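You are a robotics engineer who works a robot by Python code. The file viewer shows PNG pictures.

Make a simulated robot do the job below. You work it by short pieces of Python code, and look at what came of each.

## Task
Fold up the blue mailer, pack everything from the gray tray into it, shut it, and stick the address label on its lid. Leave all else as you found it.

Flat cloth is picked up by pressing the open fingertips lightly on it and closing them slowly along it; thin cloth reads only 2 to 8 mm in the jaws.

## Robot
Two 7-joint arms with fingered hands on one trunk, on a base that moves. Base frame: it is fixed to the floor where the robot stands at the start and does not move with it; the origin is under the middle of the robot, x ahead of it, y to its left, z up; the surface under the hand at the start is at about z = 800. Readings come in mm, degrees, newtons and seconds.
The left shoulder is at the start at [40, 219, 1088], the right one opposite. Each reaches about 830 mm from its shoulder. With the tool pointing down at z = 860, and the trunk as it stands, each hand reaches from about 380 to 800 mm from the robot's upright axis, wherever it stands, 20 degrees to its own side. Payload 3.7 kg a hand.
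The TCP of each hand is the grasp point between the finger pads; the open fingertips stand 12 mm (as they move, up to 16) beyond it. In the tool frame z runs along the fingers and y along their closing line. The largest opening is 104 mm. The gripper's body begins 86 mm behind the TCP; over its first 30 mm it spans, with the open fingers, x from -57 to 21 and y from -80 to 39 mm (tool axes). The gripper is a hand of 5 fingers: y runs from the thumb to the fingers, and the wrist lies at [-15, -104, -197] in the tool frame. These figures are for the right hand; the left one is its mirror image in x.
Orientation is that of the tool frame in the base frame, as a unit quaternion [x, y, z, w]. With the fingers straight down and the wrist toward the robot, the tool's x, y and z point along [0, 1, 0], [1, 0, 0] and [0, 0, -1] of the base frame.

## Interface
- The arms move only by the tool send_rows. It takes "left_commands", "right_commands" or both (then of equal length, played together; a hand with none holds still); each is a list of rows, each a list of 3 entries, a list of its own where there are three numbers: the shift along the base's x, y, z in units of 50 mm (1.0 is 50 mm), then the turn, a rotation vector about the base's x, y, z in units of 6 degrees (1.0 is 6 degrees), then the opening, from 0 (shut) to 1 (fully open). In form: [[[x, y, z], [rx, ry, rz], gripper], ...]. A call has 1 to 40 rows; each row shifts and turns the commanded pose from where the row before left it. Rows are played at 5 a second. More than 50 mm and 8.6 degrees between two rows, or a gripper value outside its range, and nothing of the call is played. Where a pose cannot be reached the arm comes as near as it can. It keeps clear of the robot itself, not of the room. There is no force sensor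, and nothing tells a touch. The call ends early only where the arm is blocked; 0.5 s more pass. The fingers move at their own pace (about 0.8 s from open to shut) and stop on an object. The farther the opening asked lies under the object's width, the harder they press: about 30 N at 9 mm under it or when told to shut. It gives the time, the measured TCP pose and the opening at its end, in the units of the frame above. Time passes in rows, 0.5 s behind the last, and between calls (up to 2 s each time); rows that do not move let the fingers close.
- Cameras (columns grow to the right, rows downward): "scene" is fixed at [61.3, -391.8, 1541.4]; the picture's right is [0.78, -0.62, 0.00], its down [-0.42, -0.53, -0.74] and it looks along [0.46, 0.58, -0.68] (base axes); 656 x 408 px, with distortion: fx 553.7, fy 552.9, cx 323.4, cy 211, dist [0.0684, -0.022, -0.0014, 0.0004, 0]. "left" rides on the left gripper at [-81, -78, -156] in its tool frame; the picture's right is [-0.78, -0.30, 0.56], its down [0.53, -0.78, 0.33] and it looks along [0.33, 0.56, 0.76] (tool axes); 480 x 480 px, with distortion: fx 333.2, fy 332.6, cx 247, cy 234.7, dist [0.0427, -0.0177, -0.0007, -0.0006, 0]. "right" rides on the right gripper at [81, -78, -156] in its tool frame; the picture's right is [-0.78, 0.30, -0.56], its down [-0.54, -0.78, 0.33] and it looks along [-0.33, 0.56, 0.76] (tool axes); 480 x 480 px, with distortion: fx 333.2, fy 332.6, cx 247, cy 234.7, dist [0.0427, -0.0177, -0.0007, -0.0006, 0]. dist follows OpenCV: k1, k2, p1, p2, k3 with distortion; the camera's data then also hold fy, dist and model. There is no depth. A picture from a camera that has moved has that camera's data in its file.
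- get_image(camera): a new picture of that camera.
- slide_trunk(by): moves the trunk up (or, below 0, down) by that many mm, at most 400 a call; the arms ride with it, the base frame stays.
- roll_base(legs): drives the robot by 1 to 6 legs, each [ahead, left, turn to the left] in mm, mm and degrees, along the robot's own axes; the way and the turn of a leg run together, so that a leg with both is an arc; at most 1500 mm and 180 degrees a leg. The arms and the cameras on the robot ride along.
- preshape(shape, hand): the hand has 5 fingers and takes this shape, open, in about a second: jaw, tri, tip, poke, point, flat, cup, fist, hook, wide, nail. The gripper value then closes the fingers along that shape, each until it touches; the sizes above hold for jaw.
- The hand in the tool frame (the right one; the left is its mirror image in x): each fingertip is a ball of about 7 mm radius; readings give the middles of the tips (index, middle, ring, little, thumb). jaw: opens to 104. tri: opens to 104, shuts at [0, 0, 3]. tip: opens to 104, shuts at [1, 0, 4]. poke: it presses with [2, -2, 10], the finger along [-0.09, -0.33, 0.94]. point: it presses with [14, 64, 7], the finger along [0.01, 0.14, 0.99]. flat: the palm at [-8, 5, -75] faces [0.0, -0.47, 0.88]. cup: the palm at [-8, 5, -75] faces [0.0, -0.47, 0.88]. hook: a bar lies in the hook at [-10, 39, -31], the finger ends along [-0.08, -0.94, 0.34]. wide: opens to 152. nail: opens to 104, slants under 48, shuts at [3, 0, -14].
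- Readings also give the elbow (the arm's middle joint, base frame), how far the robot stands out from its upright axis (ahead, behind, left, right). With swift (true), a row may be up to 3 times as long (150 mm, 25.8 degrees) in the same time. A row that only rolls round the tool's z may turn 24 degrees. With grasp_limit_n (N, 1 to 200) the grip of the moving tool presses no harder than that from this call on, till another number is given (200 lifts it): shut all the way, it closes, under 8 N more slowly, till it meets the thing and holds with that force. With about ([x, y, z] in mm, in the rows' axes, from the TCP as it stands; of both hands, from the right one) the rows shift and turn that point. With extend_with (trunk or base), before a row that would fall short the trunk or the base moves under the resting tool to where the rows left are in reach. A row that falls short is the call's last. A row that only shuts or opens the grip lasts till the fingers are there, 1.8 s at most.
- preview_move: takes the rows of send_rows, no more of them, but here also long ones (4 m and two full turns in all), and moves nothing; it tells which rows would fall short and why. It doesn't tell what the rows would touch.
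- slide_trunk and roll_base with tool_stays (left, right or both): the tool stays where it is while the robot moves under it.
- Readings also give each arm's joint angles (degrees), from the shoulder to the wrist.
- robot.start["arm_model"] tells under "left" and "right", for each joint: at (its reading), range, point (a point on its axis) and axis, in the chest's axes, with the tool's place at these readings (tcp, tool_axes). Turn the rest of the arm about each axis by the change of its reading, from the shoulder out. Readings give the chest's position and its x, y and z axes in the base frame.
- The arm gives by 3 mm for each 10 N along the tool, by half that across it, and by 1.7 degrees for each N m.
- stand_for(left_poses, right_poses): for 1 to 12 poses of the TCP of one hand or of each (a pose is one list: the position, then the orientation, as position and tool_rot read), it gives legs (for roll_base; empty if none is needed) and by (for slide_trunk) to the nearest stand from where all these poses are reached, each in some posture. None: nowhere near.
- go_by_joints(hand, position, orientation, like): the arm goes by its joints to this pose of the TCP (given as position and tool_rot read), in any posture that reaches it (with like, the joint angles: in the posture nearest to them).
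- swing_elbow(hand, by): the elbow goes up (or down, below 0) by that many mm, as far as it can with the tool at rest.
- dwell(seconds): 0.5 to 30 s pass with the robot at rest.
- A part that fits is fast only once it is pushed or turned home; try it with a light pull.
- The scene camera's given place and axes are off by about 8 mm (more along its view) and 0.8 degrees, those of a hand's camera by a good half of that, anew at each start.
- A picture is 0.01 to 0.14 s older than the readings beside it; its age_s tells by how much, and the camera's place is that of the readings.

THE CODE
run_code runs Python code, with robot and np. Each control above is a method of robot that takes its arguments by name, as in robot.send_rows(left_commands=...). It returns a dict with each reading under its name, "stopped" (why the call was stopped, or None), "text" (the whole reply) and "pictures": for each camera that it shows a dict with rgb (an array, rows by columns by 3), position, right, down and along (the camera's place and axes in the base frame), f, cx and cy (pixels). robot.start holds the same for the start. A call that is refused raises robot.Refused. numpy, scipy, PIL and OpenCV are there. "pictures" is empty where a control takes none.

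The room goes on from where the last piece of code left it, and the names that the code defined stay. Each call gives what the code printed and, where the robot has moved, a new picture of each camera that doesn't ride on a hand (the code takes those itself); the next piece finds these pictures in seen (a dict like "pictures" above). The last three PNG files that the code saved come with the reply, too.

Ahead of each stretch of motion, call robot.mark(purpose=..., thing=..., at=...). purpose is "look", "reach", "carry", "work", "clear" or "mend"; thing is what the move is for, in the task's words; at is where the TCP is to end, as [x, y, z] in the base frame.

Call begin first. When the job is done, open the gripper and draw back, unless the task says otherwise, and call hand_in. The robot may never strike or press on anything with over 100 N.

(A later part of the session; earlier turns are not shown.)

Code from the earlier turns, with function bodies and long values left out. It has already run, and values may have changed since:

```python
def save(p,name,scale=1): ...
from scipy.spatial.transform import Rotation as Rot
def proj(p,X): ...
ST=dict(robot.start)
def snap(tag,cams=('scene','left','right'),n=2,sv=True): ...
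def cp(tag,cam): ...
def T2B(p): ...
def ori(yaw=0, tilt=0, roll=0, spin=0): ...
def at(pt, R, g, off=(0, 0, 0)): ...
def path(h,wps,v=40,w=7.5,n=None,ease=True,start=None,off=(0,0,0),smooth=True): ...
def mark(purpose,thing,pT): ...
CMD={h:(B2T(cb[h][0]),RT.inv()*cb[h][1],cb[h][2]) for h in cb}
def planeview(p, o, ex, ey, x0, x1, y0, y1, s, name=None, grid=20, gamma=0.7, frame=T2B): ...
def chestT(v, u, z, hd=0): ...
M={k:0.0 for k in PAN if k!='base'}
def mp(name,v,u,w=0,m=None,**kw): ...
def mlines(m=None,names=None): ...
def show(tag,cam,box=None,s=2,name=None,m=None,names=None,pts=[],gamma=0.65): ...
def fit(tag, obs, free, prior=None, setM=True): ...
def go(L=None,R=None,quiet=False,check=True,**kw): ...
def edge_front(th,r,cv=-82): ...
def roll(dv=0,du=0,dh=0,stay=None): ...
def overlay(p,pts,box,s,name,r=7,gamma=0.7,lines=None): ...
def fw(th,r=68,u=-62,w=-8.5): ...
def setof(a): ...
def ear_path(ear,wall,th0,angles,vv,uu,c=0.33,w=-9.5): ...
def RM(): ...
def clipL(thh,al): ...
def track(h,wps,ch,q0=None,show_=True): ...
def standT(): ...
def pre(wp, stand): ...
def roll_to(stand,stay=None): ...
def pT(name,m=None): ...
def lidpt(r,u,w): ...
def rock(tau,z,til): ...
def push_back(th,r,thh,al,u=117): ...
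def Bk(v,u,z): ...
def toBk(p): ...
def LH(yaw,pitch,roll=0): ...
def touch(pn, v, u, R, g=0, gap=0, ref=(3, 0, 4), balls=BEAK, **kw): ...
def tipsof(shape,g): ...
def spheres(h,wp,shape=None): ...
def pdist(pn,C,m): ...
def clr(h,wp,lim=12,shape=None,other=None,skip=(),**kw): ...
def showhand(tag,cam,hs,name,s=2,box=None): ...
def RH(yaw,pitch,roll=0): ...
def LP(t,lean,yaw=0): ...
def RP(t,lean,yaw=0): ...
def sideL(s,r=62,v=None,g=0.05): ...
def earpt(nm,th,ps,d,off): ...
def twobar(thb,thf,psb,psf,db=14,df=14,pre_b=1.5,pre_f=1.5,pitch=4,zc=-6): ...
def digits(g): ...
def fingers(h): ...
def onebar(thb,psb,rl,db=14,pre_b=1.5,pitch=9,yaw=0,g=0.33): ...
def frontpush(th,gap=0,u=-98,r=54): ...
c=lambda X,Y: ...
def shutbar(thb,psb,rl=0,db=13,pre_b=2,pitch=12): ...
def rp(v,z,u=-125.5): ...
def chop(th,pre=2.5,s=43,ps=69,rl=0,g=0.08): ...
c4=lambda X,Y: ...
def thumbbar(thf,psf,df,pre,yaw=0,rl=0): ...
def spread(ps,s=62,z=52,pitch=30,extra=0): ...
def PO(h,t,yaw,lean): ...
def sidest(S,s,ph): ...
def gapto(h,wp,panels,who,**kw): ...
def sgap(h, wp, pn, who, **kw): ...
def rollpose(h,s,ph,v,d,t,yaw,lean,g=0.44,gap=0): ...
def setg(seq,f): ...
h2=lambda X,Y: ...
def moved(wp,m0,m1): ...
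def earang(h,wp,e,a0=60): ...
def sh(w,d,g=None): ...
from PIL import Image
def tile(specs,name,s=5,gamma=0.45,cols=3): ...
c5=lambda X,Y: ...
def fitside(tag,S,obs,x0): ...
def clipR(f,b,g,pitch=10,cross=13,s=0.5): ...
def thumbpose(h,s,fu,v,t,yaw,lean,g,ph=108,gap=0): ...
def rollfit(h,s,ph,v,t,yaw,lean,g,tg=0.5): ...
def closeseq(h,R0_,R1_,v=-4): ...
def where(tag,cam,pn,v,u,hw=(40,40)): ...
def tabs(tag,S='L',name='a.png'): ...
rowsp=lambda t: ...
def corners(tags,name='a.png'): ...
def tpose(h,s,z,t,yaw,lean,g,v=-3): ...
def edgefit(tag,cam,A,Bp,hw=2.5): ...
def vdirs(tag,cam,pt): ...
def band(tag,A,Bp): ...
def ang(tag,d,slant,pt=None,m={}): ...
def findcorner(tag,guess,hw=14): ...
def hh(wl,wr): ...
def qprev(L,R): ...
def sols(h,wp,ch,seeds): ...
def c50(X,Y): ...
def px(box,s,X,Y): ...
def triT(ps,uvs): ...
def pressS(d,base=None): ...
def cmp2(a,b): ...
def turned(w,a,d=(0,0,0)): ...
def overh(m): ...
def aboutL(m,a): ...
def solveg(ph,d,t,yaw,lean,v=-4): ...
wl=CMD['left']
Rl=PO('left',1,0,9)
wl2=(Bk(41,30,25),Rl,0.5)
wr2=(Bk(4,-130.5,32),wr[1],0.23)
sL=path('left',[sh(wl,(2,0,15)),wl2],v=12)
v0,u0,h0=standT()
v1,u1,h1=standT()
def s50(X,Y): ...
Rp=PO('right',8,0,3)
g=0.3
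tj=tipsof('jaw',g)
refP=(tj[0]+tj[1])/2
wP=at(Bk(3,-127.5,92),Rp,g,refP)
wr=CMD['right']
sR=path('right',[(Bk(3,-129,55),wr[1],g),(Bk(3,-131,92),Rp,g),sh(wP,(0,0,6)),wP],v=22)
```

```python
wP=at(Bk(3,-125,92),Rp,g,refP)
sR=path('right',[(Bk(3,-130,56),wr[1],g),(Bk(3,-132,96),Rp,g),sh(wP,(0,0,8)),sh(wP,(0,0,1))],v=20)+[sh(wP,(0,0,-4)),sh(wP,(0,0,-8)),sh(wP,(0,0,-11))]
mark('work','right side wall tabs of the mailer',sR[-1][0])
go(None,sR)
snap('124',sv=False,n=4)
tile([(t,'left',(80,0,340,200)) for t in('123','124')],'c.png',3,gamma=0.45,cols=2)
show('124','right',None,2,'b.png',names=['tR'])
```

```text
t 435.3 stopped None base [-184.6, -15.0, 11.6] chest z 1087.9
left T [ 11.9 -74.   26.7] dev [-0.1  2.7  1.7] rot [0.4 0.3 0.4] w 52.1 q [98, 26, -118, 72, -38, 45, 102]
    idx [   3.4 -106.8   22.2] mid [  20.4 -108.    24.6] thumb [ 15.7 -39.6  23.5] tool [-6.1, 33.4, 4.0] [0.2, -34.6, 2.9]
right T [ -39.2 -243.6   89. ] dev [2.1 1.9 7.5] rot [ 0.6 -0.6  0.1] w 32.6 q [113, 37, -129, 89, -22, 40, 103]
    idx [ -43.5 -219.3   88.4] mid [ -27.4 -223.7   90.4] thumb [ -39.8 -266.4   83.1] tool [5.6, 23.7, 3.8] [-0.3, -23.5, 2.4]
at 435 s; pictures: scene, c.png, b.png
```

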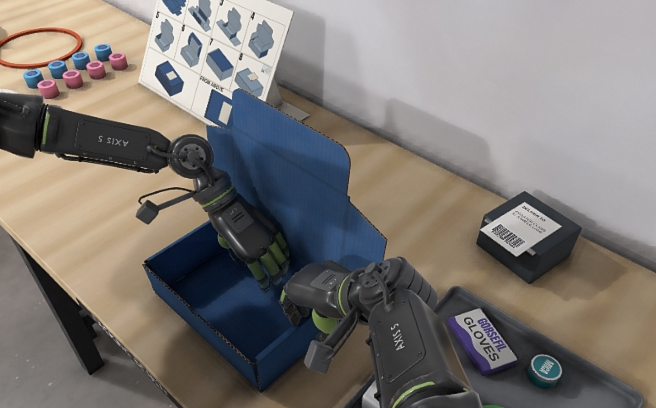

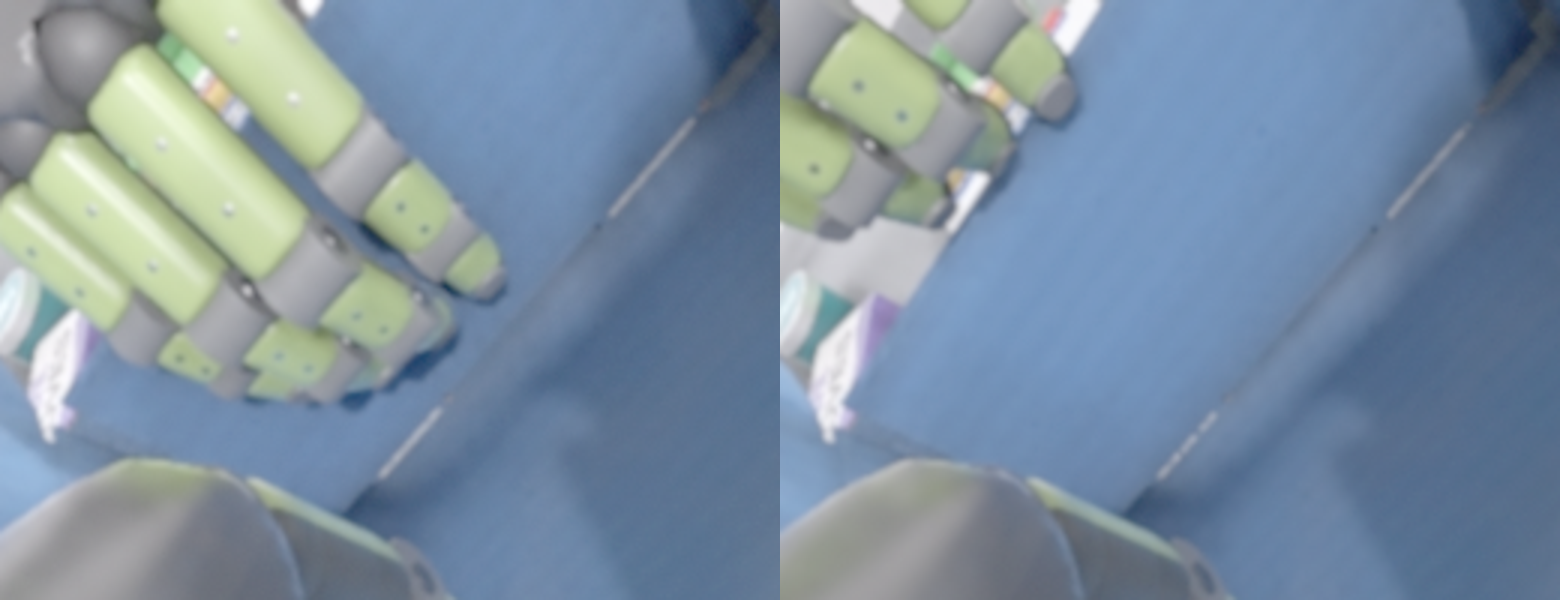

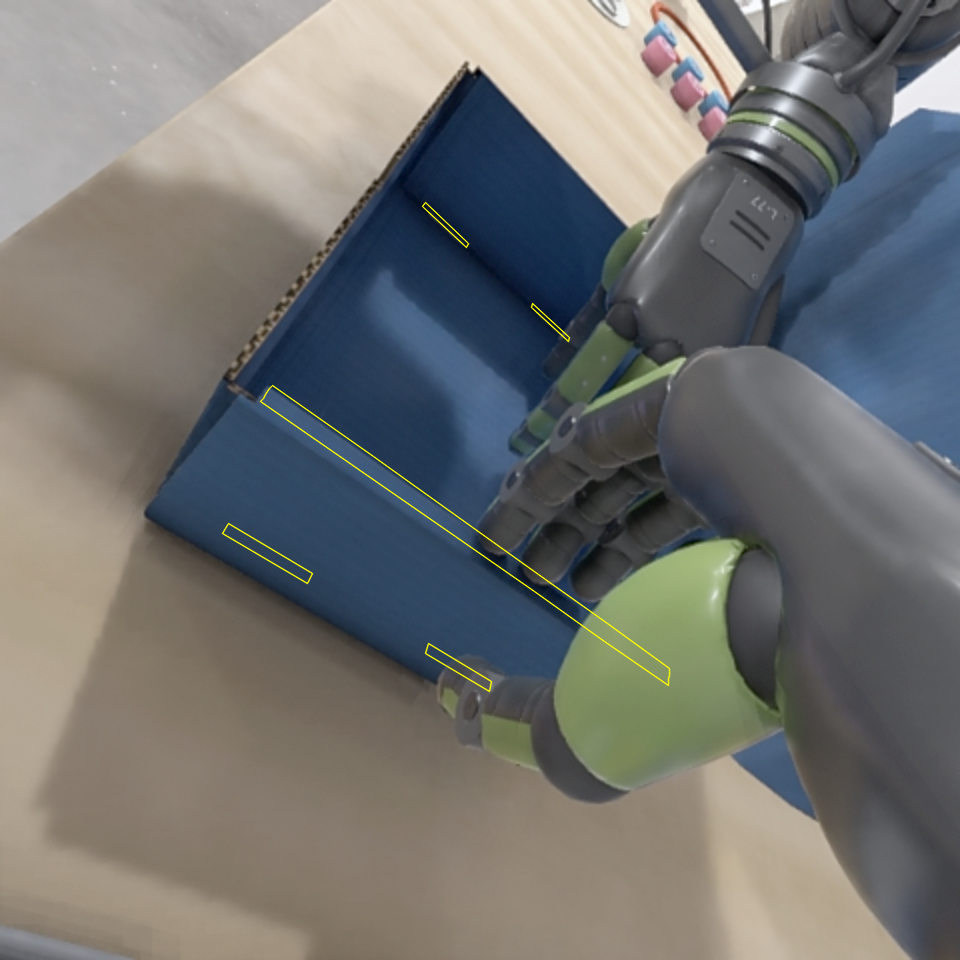

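```python
wl=CMD['left']; Lw=(Bk(-10,225,165),PO('left',12,-12,4),0.5)
sL=path('left',[(Bk(28,32,70),PO('left',2,0,7),0.5),(Bk(15,85,125),PO('left',6,-3,5),0.5),Lw],v=30)
Rres=RM().inv()*PO('right',4,0,2)
hov=(np.array([-5,-374,125.]),Rres,0.62)
sR=path('right',[sh(wP,(0,-4,22),0.35),(np.array([-22,-305,132.]),Rres,0.5),hov],v=30,n=len(sL))
print([clr('left',a,10,other=b) for a,b in zip(sL,sR)],[clr('right',b,10,other=a) for a,b in zip(sL,sR)])
mark('reach','resin bottle',[-5,-374,22])
go(sL,sR)
snap('125',sv=True,n=3)
```

```text
['back:lit6 8', '', '', '', '', '', '', '', '', '', ''] ['sR:idx6 7, tR:idx6 4, iR:idx6 4', '', '', '', '', '', '', '', '', '', '']
t 438.1 stopped None base [-184.6, -15.0, 11.6] chest z 1089.8
left T [-31.5 129.9 166.3] dev [-0.4  2.5  1.3] rot [-0.   0.2  0.1] w 52.1 q [105, 48, -110, 60, -28, 90, 82]
    idx [-46.3  99.2 169. ] mid [-29.6  95.1 169.8] thumb [-22.  161.8 156.3] tool [-6.1, 33.4, 4.0] [0.2, -34.6, 2.9]
right T [  -4.6 -373.1  124.7] dev [ 0.4  0.9 -0.3] rot [ 0.  -0.   0.1] w 66.7 q [112, 42, -126, 68, -25, 67, 94]
    idx [ -10.4 -333.9  123.4] mid [   6.5 -334.   124. ] thumb [  -4.2 -413.   118.1] tool [5.7, 39.0, 3.9] [-0.1, -40.3, 3.8]
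at 438 s; pictures: scene, scene.png, left.png, right.png
```

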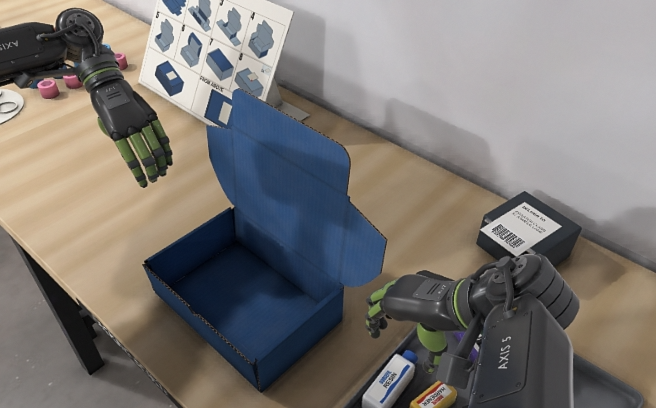

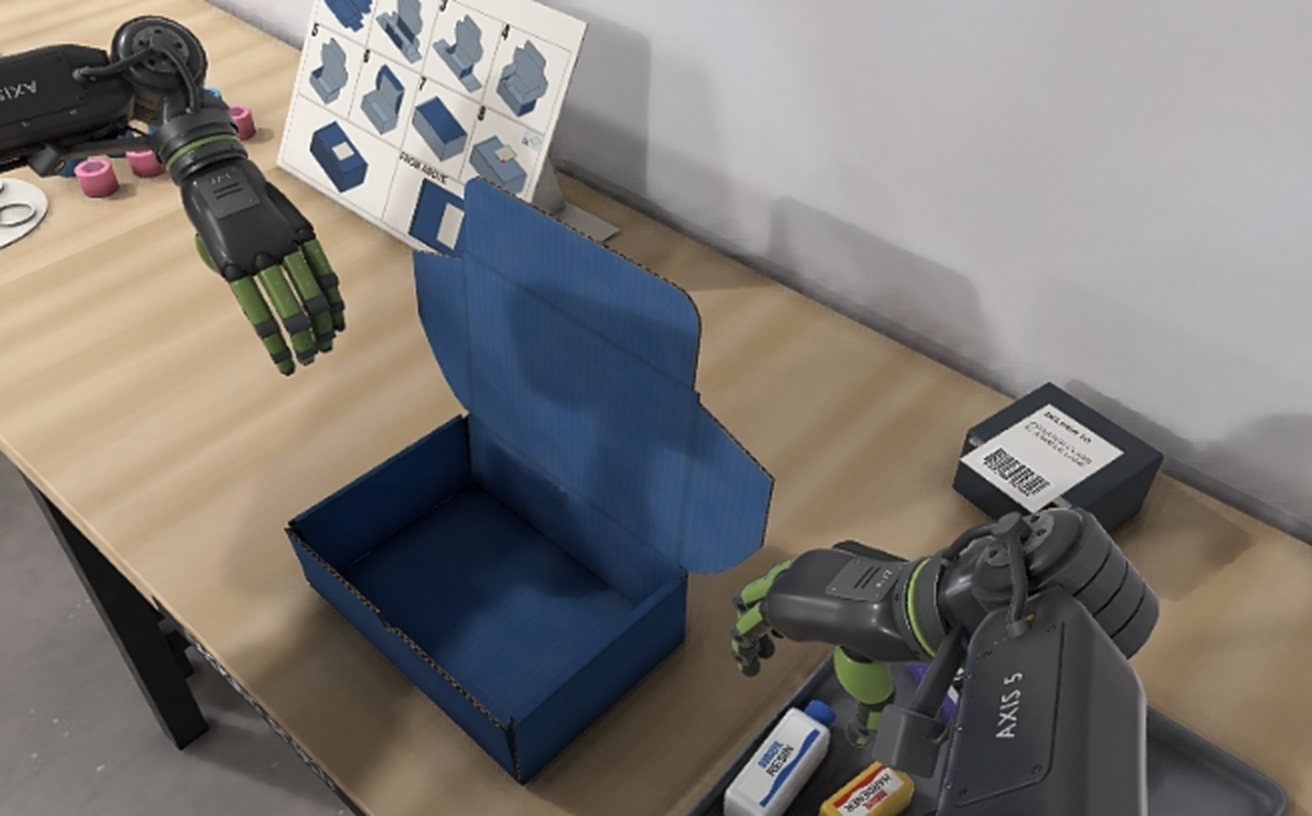

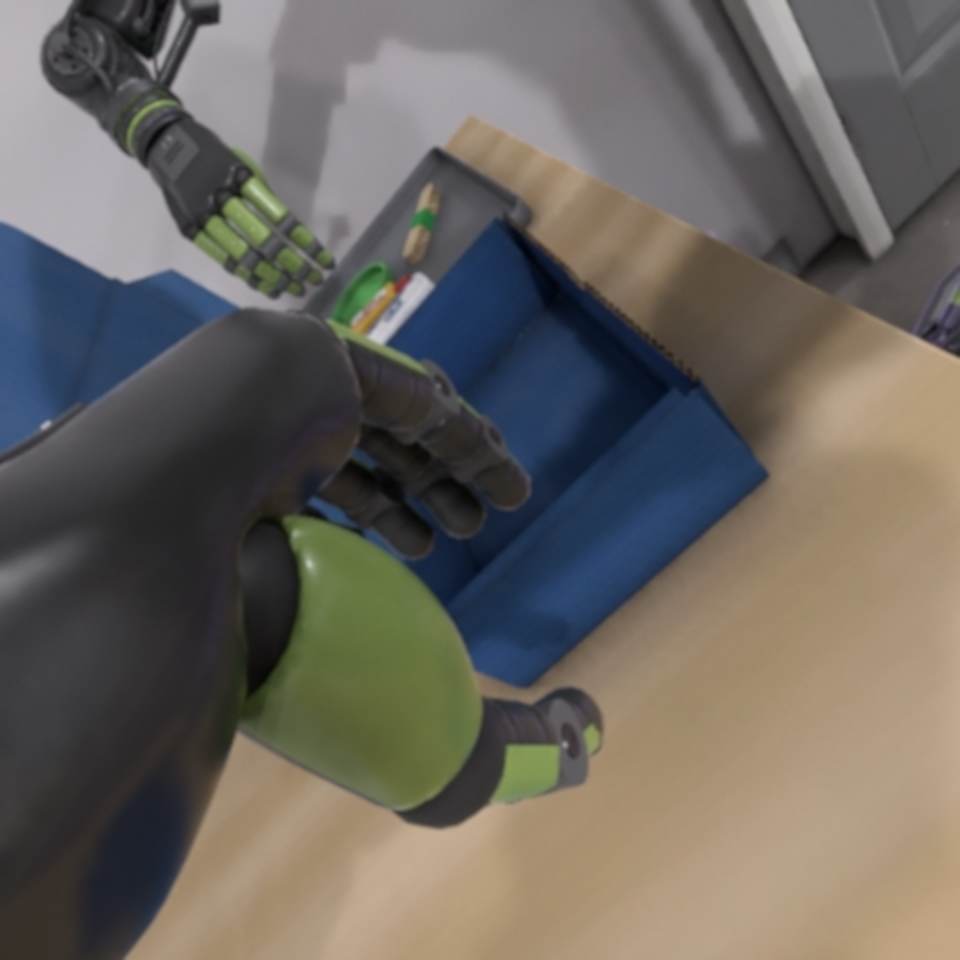

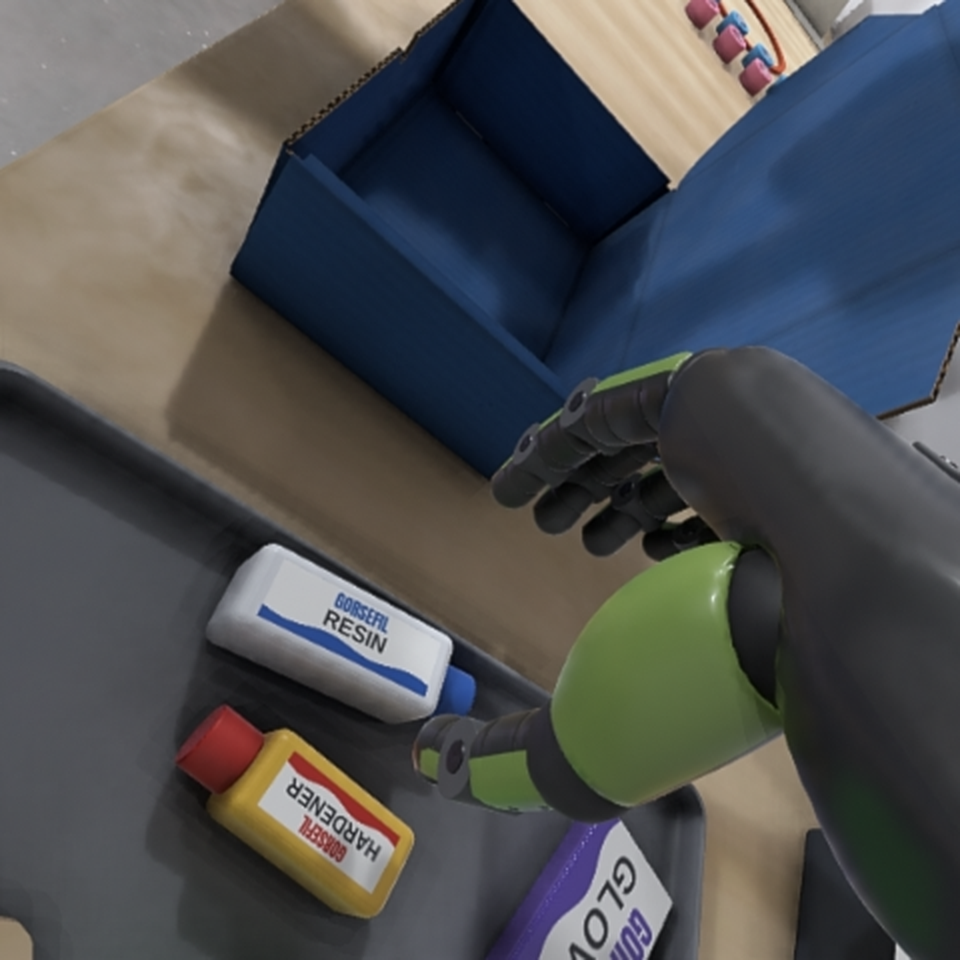

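```python
ps,pr=cp('122','scene'),cp('125','right')
sc=lambda X,Y: px((330,270),5,X,Y)
for n,a,b in [('res stripe cap',(400,483),(424,696)),('res stripe bot',(264,667),(258,614)),('hard red far',(558,557),(402,838)),('hard red near',(433,660),(294,752)),('hard white',(609,609),(371,893)),('glove corner',(625,232),(622,820))]:
    x,r=triT([ps,pr],[sc(*a),h2(*b)]); print(n,np.round(x,1),r)
ims=[planeview(p,(0,0,z),(0,-1,0),(1,0,0),320,480,-100,90,3.2,grid=20) for p,z in[(pr,38),(ps,38),(pr,20)]]
Image.fromarray(np.hstack(ims)).save('a.png')
```

```text
res stripe cap [  33.2 -370.    23.3] [ 0.1 -0.2 -0.1  0. ]
res stripe bot [ -45.3 -376.9   35.9] [ 0.3  0.6  0.3 -0.2]
hard red far [  42.8 -419.3   23.8] [ 1.7  0.5  0.  -0.8]
hard red near [ -10.9 -410.1   30.1] [ 0.9  0.9  0.3 -0.5]
hard white [  19.9 -441.8   55.9] [ 0.9 -0.5 -0.3 -0.3]
glove corner [ 153.5 -375.6   22.8] [ 0.8  0.1 -0.  -0.4]
at 438 s; pictures: a.png
```

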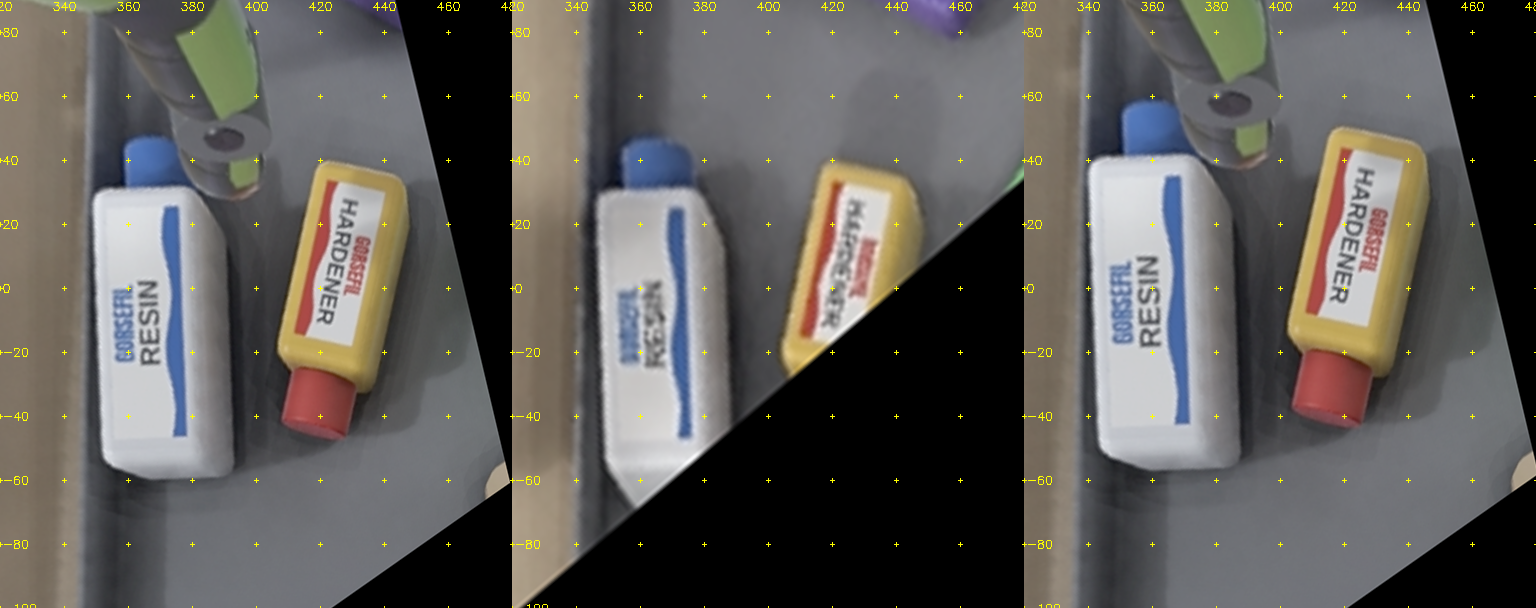

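```python
def around(t,cam,p,hw=30):
    x,y=proj(cp(t,cam),T2B(p))[0]; H,W=cp(t,cam)['rgb'].shape[:2]
    x=int(np.clip(x,hw,W-hw)); y=int(np.clip(y,hw,H-hw)); return (t,cam,(x-hw,y-hw,x+hw,y+hw))
sp=[around(t,'left',[-10,-380,25],35) for t in('125','113','107')]; print(sp)
tile(sp,'a.png',8,gamma=0.7)
def boxlines(c,L,W,z0,z1,yaw):
    R=Rot.from_euler('z',yaw,degrees=True); P=lambda a,b,z: np.array([c[0],c[1],0])+R.apply([a*L/2,b*W/2,z])
    s=[(-1,-1),(1,-1),(1,1),(-1,1),(-1,-1)]
    return [T2B([P(a,b,z) for a,b in s]) for z in(z0,z1)]+[T2B([P(a,b,z0),P(a,b,z1)]) for a,b in s[:4]]
def ov(specs,lines,name,s=8,gamma=0.7):
    Image.fromarray(np.hstack([overlay(cp(t,c_),[],b,s,name,gamma=gamma,lines=lines) for t,c_,b in specs])).save(name)
ov(sp,boxlines((-12,-366),87,33,4,38,2)+[T2B([[-160,-340,22],[200,-340,22]])],'b.png')
```

```text
[('125', 'left', (164, 119, 234, 189)), ('113', 'left', (36, 55, 106, 125)), ('107', 'left', (73, 77, 143, 147))]
at 438 s; pictures: a.png, b.png
```

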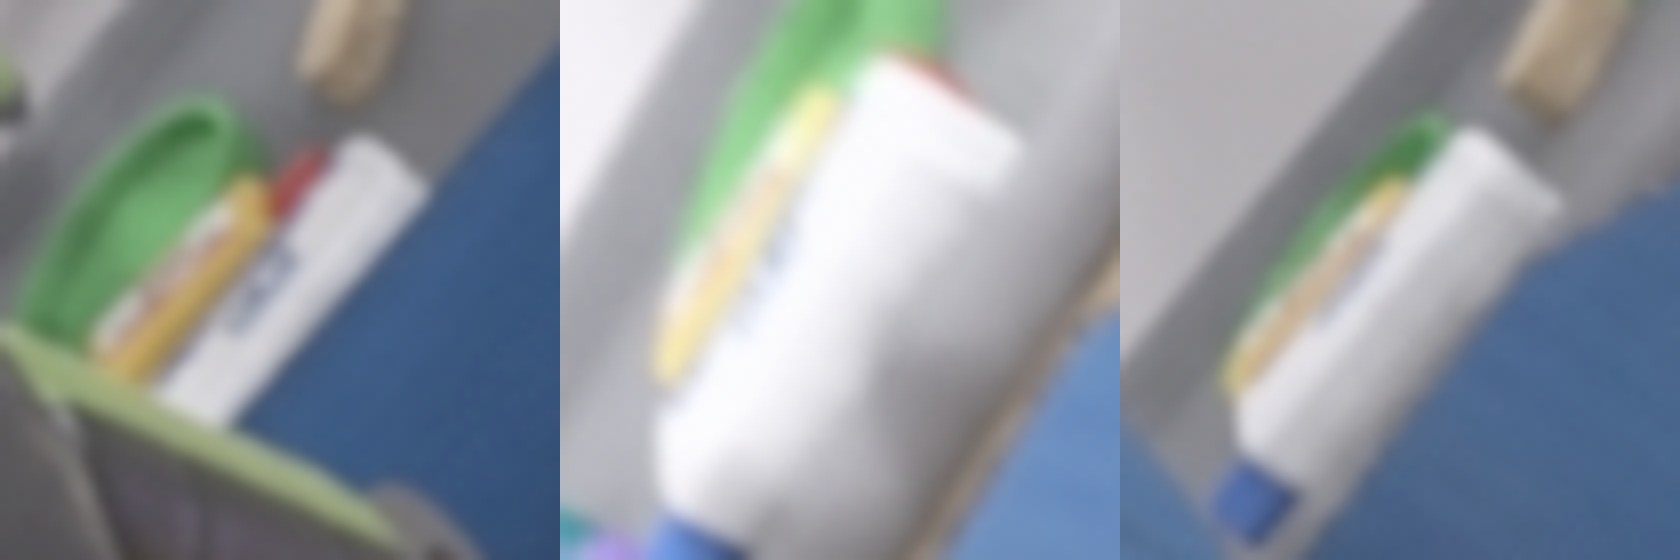

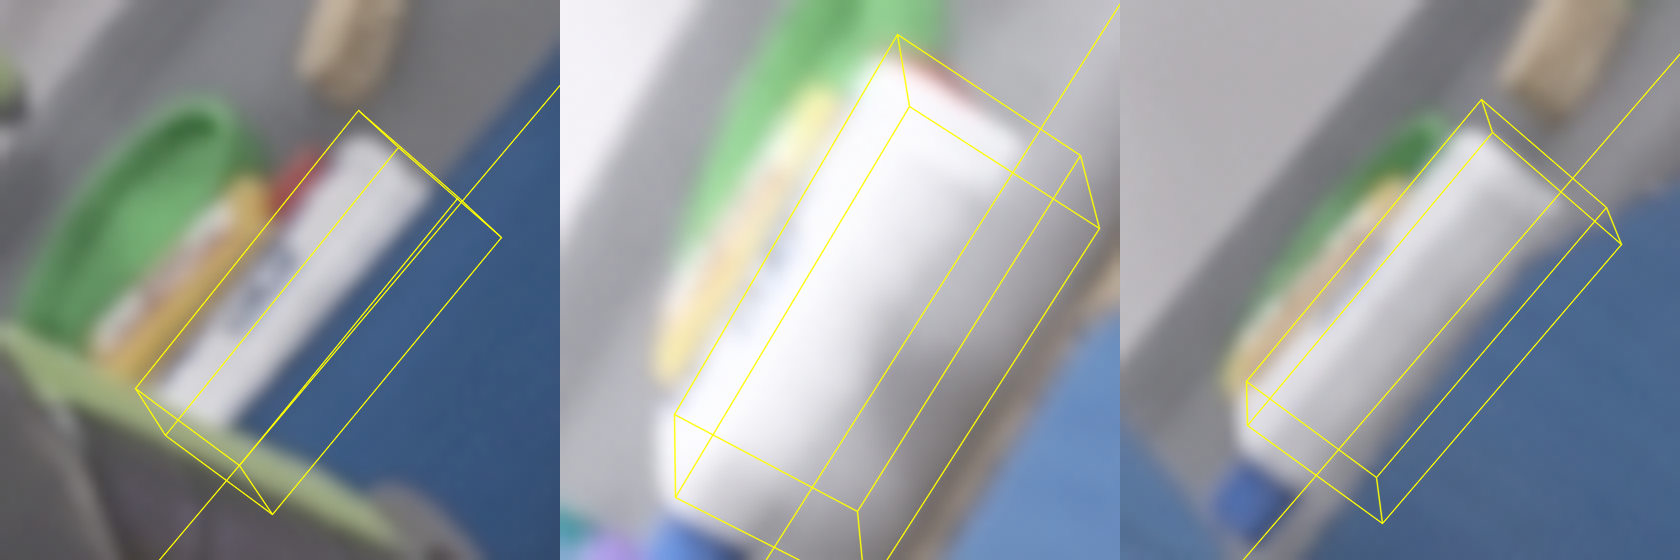

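```python
fit('125',[('right','sR',-86.5,-132.5,h2(231,272)),('right','sR',-86.5,-210,h2(297,158)),('right','front',-163.5,-129.5,h2(284,143)),('scene','flR',301.5,-190,h2(774,479)),('scene','sR',-86.5,-132.5,h2(522,784)),('scene','sR',86.5,-132.5,h2(685,641)),('scene','front',-163.5,129.5,h2(285,530)),('scene','flL',301.5,190,h2(414,252)),('left','sL',-86.5,132.5,h2(769,474)),('left','sL',86.5,132.5,h2(528,687)),('scene','back',163.5,-129.5,h2(687,573))],['dv','du','yaw','front','back','lid'])
def POT(t,yaw,lean=0): # right hand, thumb to the right, in the table frame
    return Rot.from_euler('z',yaw,degrees=True)*Rot.from_euler('y',-lean,degrees=True)*ori(90,t)
Rg=POT(9,2,2); print(np.round(Rg.as_matrix(),2))
a1=(np.array([-12,-365.5,55.]),Rg,0.47); a2=(np.array([-12,-365.5,31.]),Rg,0.47)
print(np.round([a2[0]+Rg.apply(t) for t in tipsof('jaw',0.47)],1))
seq=path('right',[a1,a2],v=26)
seq=setg(seq,lambda i,a:0.47)
seq+=[(np.array([-12,-368.,30.]),Rg,0.40),(np.array([-12,-371.,27.]),Rg,0.34),(np.array([-12,-372.,24.5]),Rg,0.29),(np.array([-12,-372.,24.5]),Rg,0.0)]
go(None,seq,grasp_limit_n=18)
snap('126',sv=True,n=2)
```

```text
{'dv': -32.7, 'du': -97.4, 'yaw': -3.2, 'front': 83.8, 'back': 86.3, 'lid': -1.4} res [0.8 0.3 1.  0.2 0.6 1.4 0.3 1.5 2.  2.4 0.1]
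[[-1.   -0.04  0.03]
 [-0.03  0.99  0.16]
 [-0.03  0.16 -0.99]]
[[ -19.1 -334.1   32.2]
 [  -2.2 -333.5   32.4]
 [  14.1 -332.5   37. ]
 [  28.7 -334.8   52.6]
 [ -10.6 -397.1   23.4]]
t 440.8 stopped None base [-184.6, -15.0, 11.6] chest z 1090.4
left T [-30.6 132.2 165.9] dev [0.5 4.7 0.9] rot [-0.   0.2  0.1] w 52.1 q [105, 48, -110, 59, -28, 90, 82]
    idx [-45.4 101.5 168.6] mid [-28.7  97.4 169.4] thumb [-21.1 164.1 155.9] tool [-6.1, 33.4, 4.0] [0.2, -34.6, 2.9]
right T [ -11.3 -367.2   28.6] dev [0.7 4.8 4.1] rot [ 0.2 -0.1  0.4] w 33.3 q [97, 43, -122, 65, -22, 63, 82]
    idx [ -18.5 -341.8   29.1] mid [  -1.8 -340.6   29. ] thumb [ -11.  -385.1   23.5] tool [6.1, 25.4, 3.4] [0.6, -18.5, 2.1]
at 441 s; pictures: scene, scene.png, left.png, right.png
```

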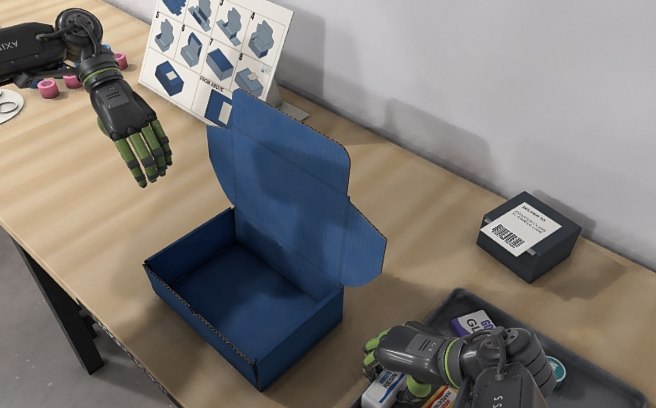

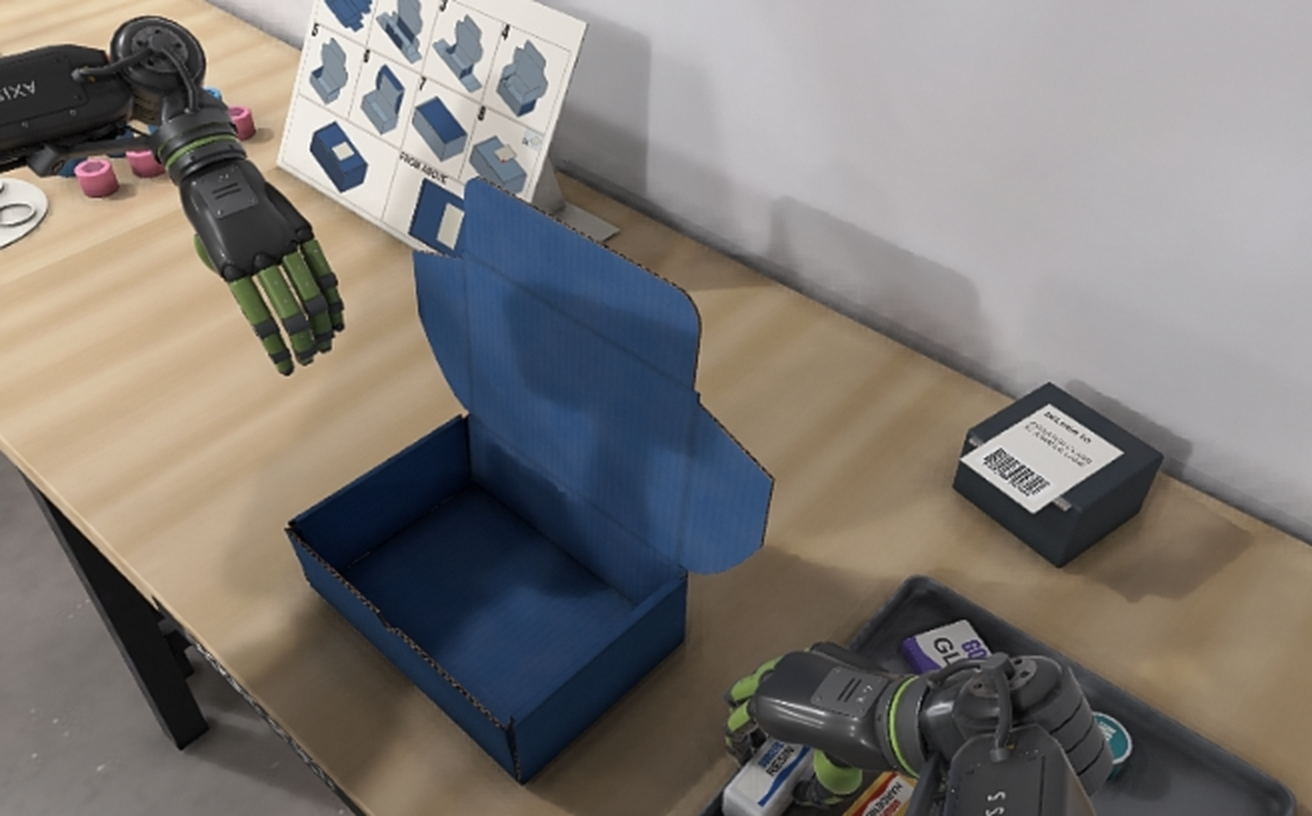

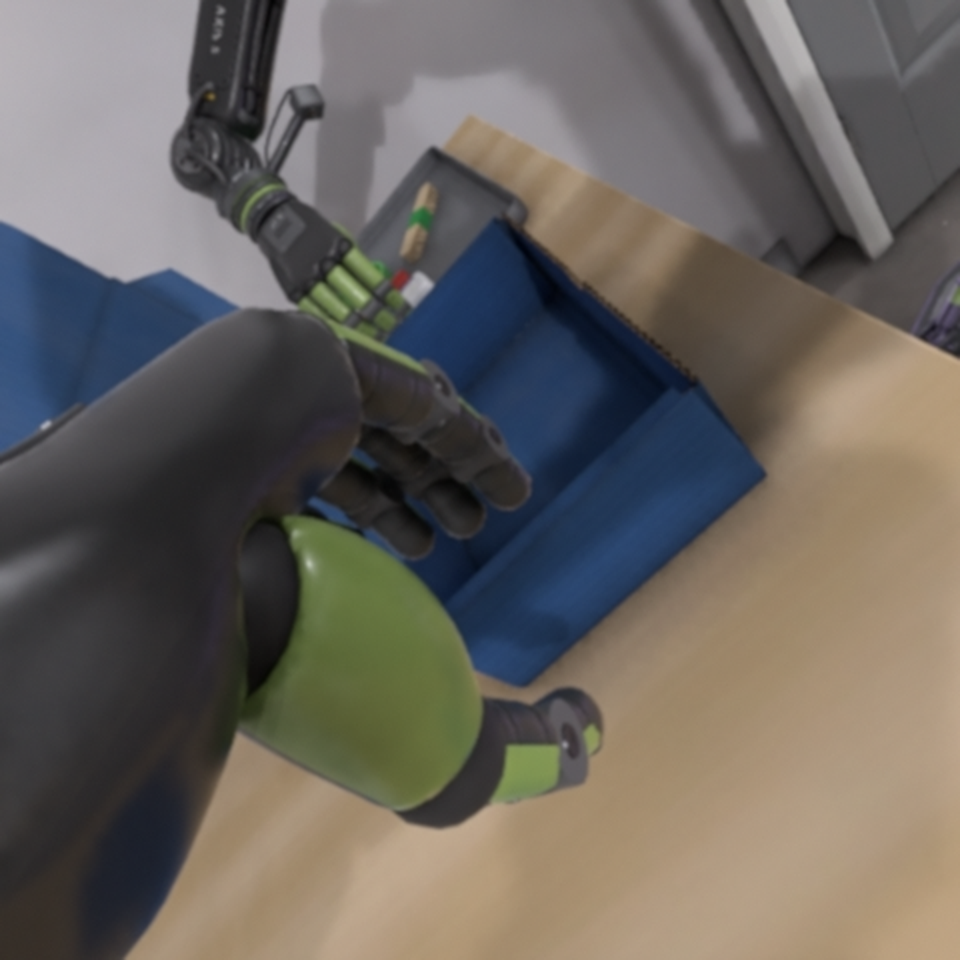

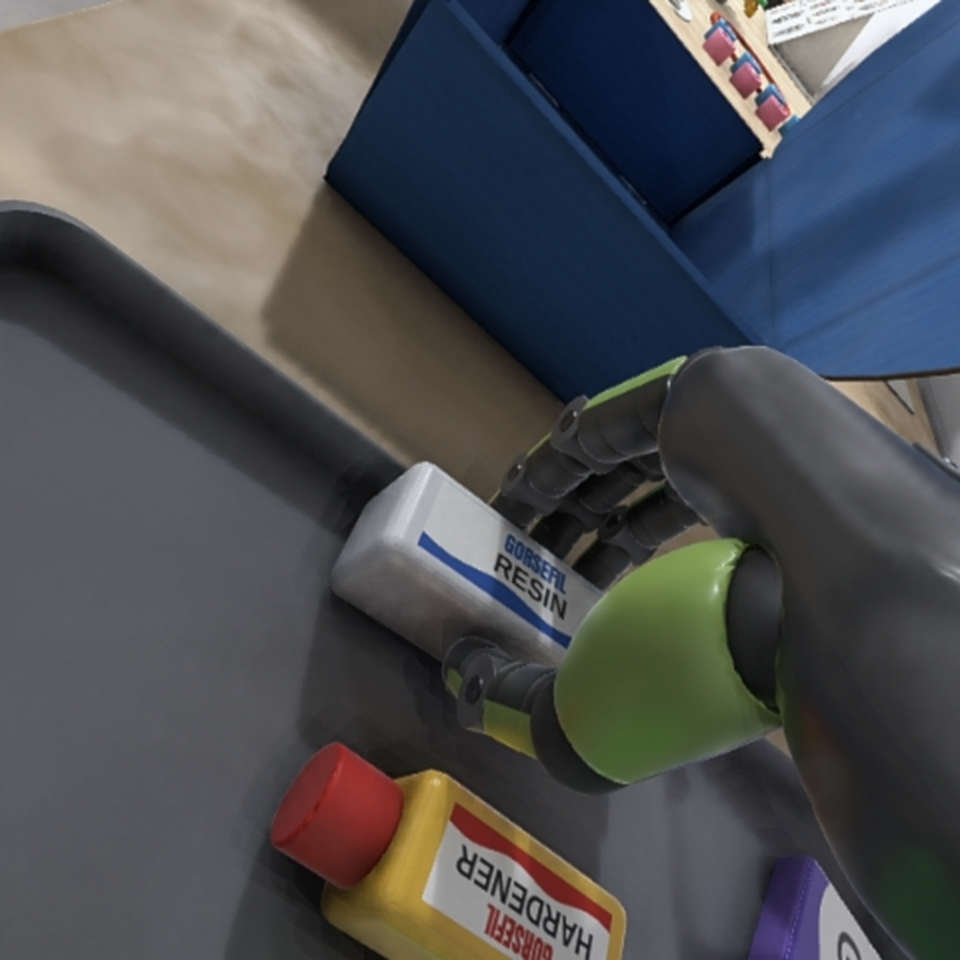

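```python
w=CMD['right']
Rp1=PO('right',7,0,2)
pl1=(Bk(2,70,30),Rp1,0.0)
print(clr('right',(pl1[0],Rp1,0.32),15),'|',clr('right',(pl1[0],Rp1,0.45),15))
mark('carry','resin bottle',pl1[0])
go(None,[sh(w,(0,3,6)),sh(w,(0,4,16)),sh(w,(0,5,34))])
snap('127',sv=True,n=2)
```

```text
| base:th6 15, eFL:idx4 14
t 441.8 stopped None base [-184.6, -15.1, 11.6] chest z 1090.8
left T [-31.5 129.4 166.2] dev [-0.4  2.   1.2] rot [0.1 0.2 0.2] w 52.1 q [105, 48, -110, 60, -28, 90, 82]
    idx [-46.2  98.7 168.8] mid [-29.5  94.6 169.7] thumb [-22.1 161.3 156.2] tool [-6.1, 33.4, 4.0] [0.2, -34.6, 2.9]
right T [ -12.7 -364.7   58.6] dev [-0.7  2.3  0.1] rot [-0.2 -0.1  0.4] w 30.8 q [101, 43, -122, 68, -23, 64, 86]
    idx [ -19.9 -340.7   58.1] mid [  -2.5 -340.5   58.5] thumb [ -13.3 -384.    53.6] tool [6.2, 24.0, 4.0] [1.5, -19.8, 2.0]
at 442 s; pictures: scene, scene.png, left.png, right.png
```

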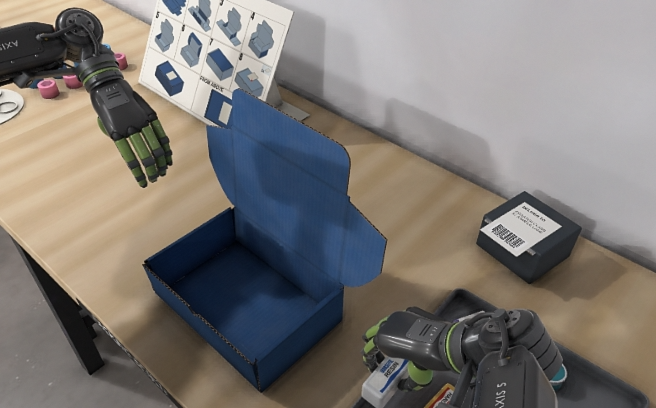

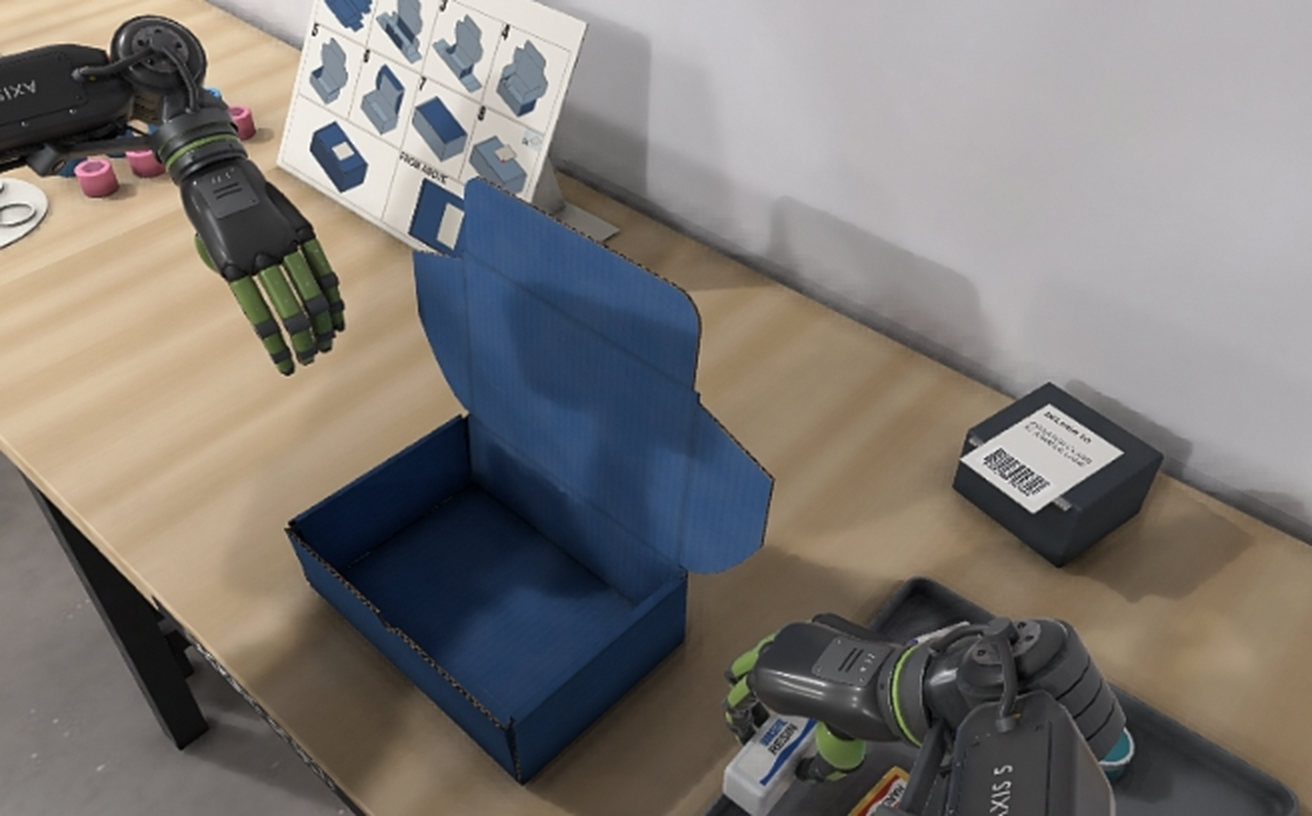

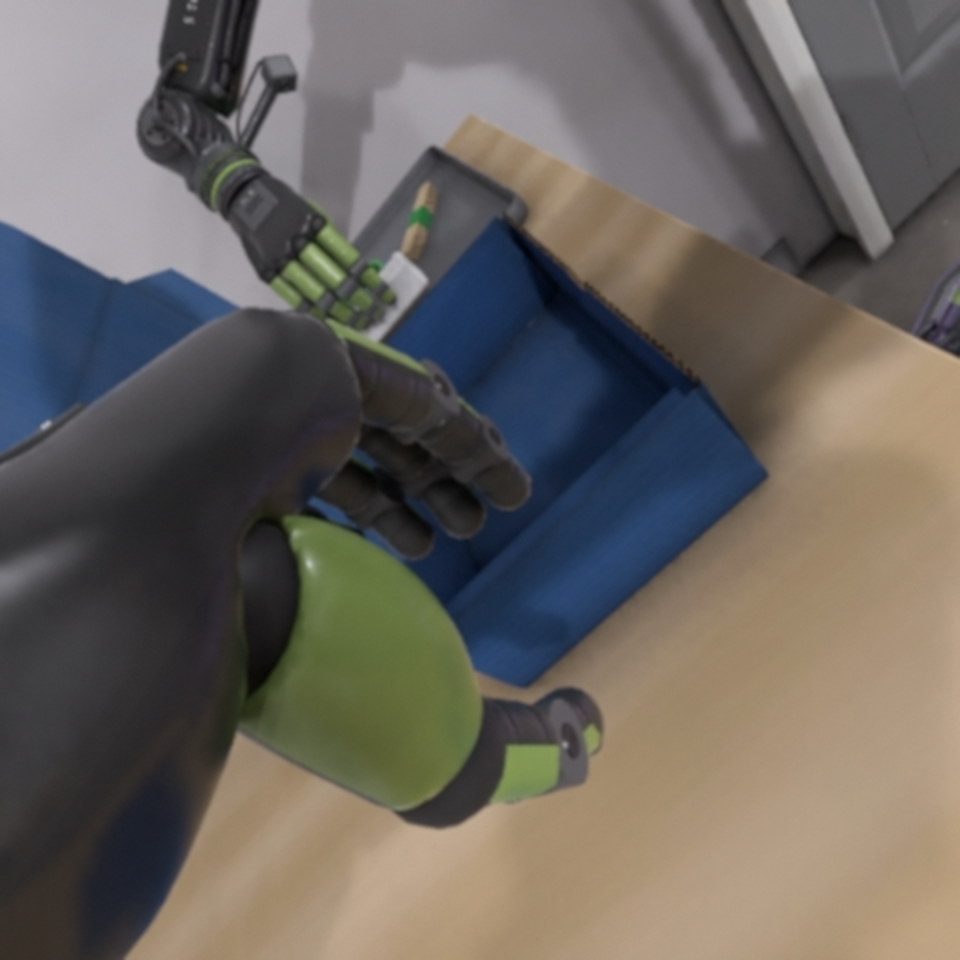

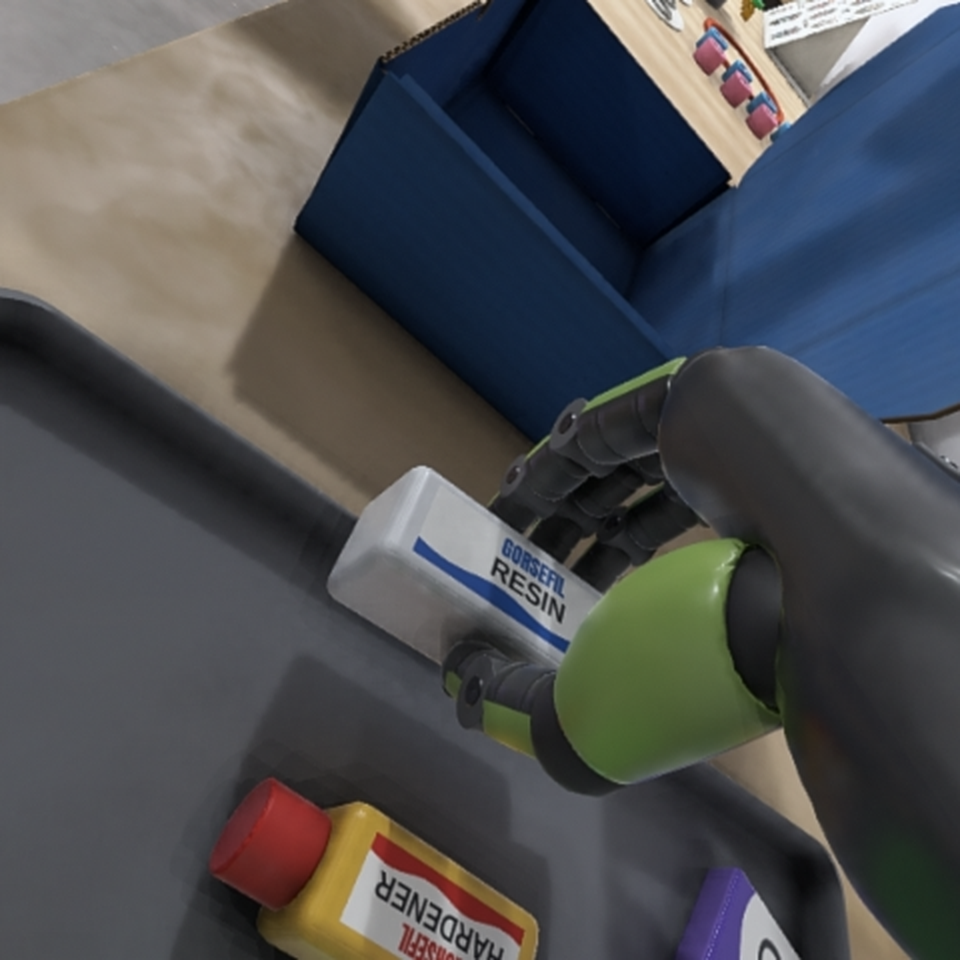

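```python
Rp1=PO('right',9,0,2)
pl1=(Bk(2,72,28.5),Rp1,0.0)
seq=path('right',[(np.array([-20,-335,112.]),Rg,0),(Bk(2,-130,128),Rp1,0),(Bk(2,30,118),Rp1,0),(Bk(2,70,72),Rp1,0),sh(pl1,(0,0,12))],v=42)+[sh(pl1,(0,0,4)),pl1]
print([clr('right',(w[0],w[1],0.32),10,other=CMD['left']) for w in seq],len(seq))
go(None,seq,quiet=True)
go(None,[(pl1[0],Rp1,0.43)])
snap('128',sv=False)
ims=[planeview(cp(t,c_),(0,0,z),(0,-1,0),(1,0,0),340,500,-100,90,3.2,grid=20) for t,c_,z in[('127','right',31),('126','right',31),('128','scene',31)]]
Image.fromarray(np.hstack(ims)).save('a.png'); save(cp('128','right'),'b.png',2)
```

```text
['', '', '', '', '', '', '', '', '', '', '', '', '', ''] 14
t 446.5 stopped None base [-184.6, -15.0, 11.6] chest z 1088.8
left T [-31.2 130.  166.5] dev [-0.1  2.5  1.5] rot [-0.   0.2  0.1] w 52.1 q [106, 48, -112, 60, -27, 90, 82]
    idx [-45.9  99.3 169.2] mid [-29.3  95.1 170. ] thumb [-21.7 161.8 156.5] tool [-6.1, 33.4, 4.0] [0.2, -34.6, 2.9]
right T [-27.  -23.7  27.9] dev [-0.3  1.9 -0.6] rot [-0.2 -0.2  0.1] w 44.5 q [99, 4, -123, 68, -23, 30, 115]
    idx [-31.1   7.   28.5] mid [-15.    5.4  29.2] thumb [-27.7 -52.3  20.4] tool [5.7, 30.2, 3.8] [-0.6, -29.4, 3.1]
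at 447 s; pictures: scene, a.png, b.png
```

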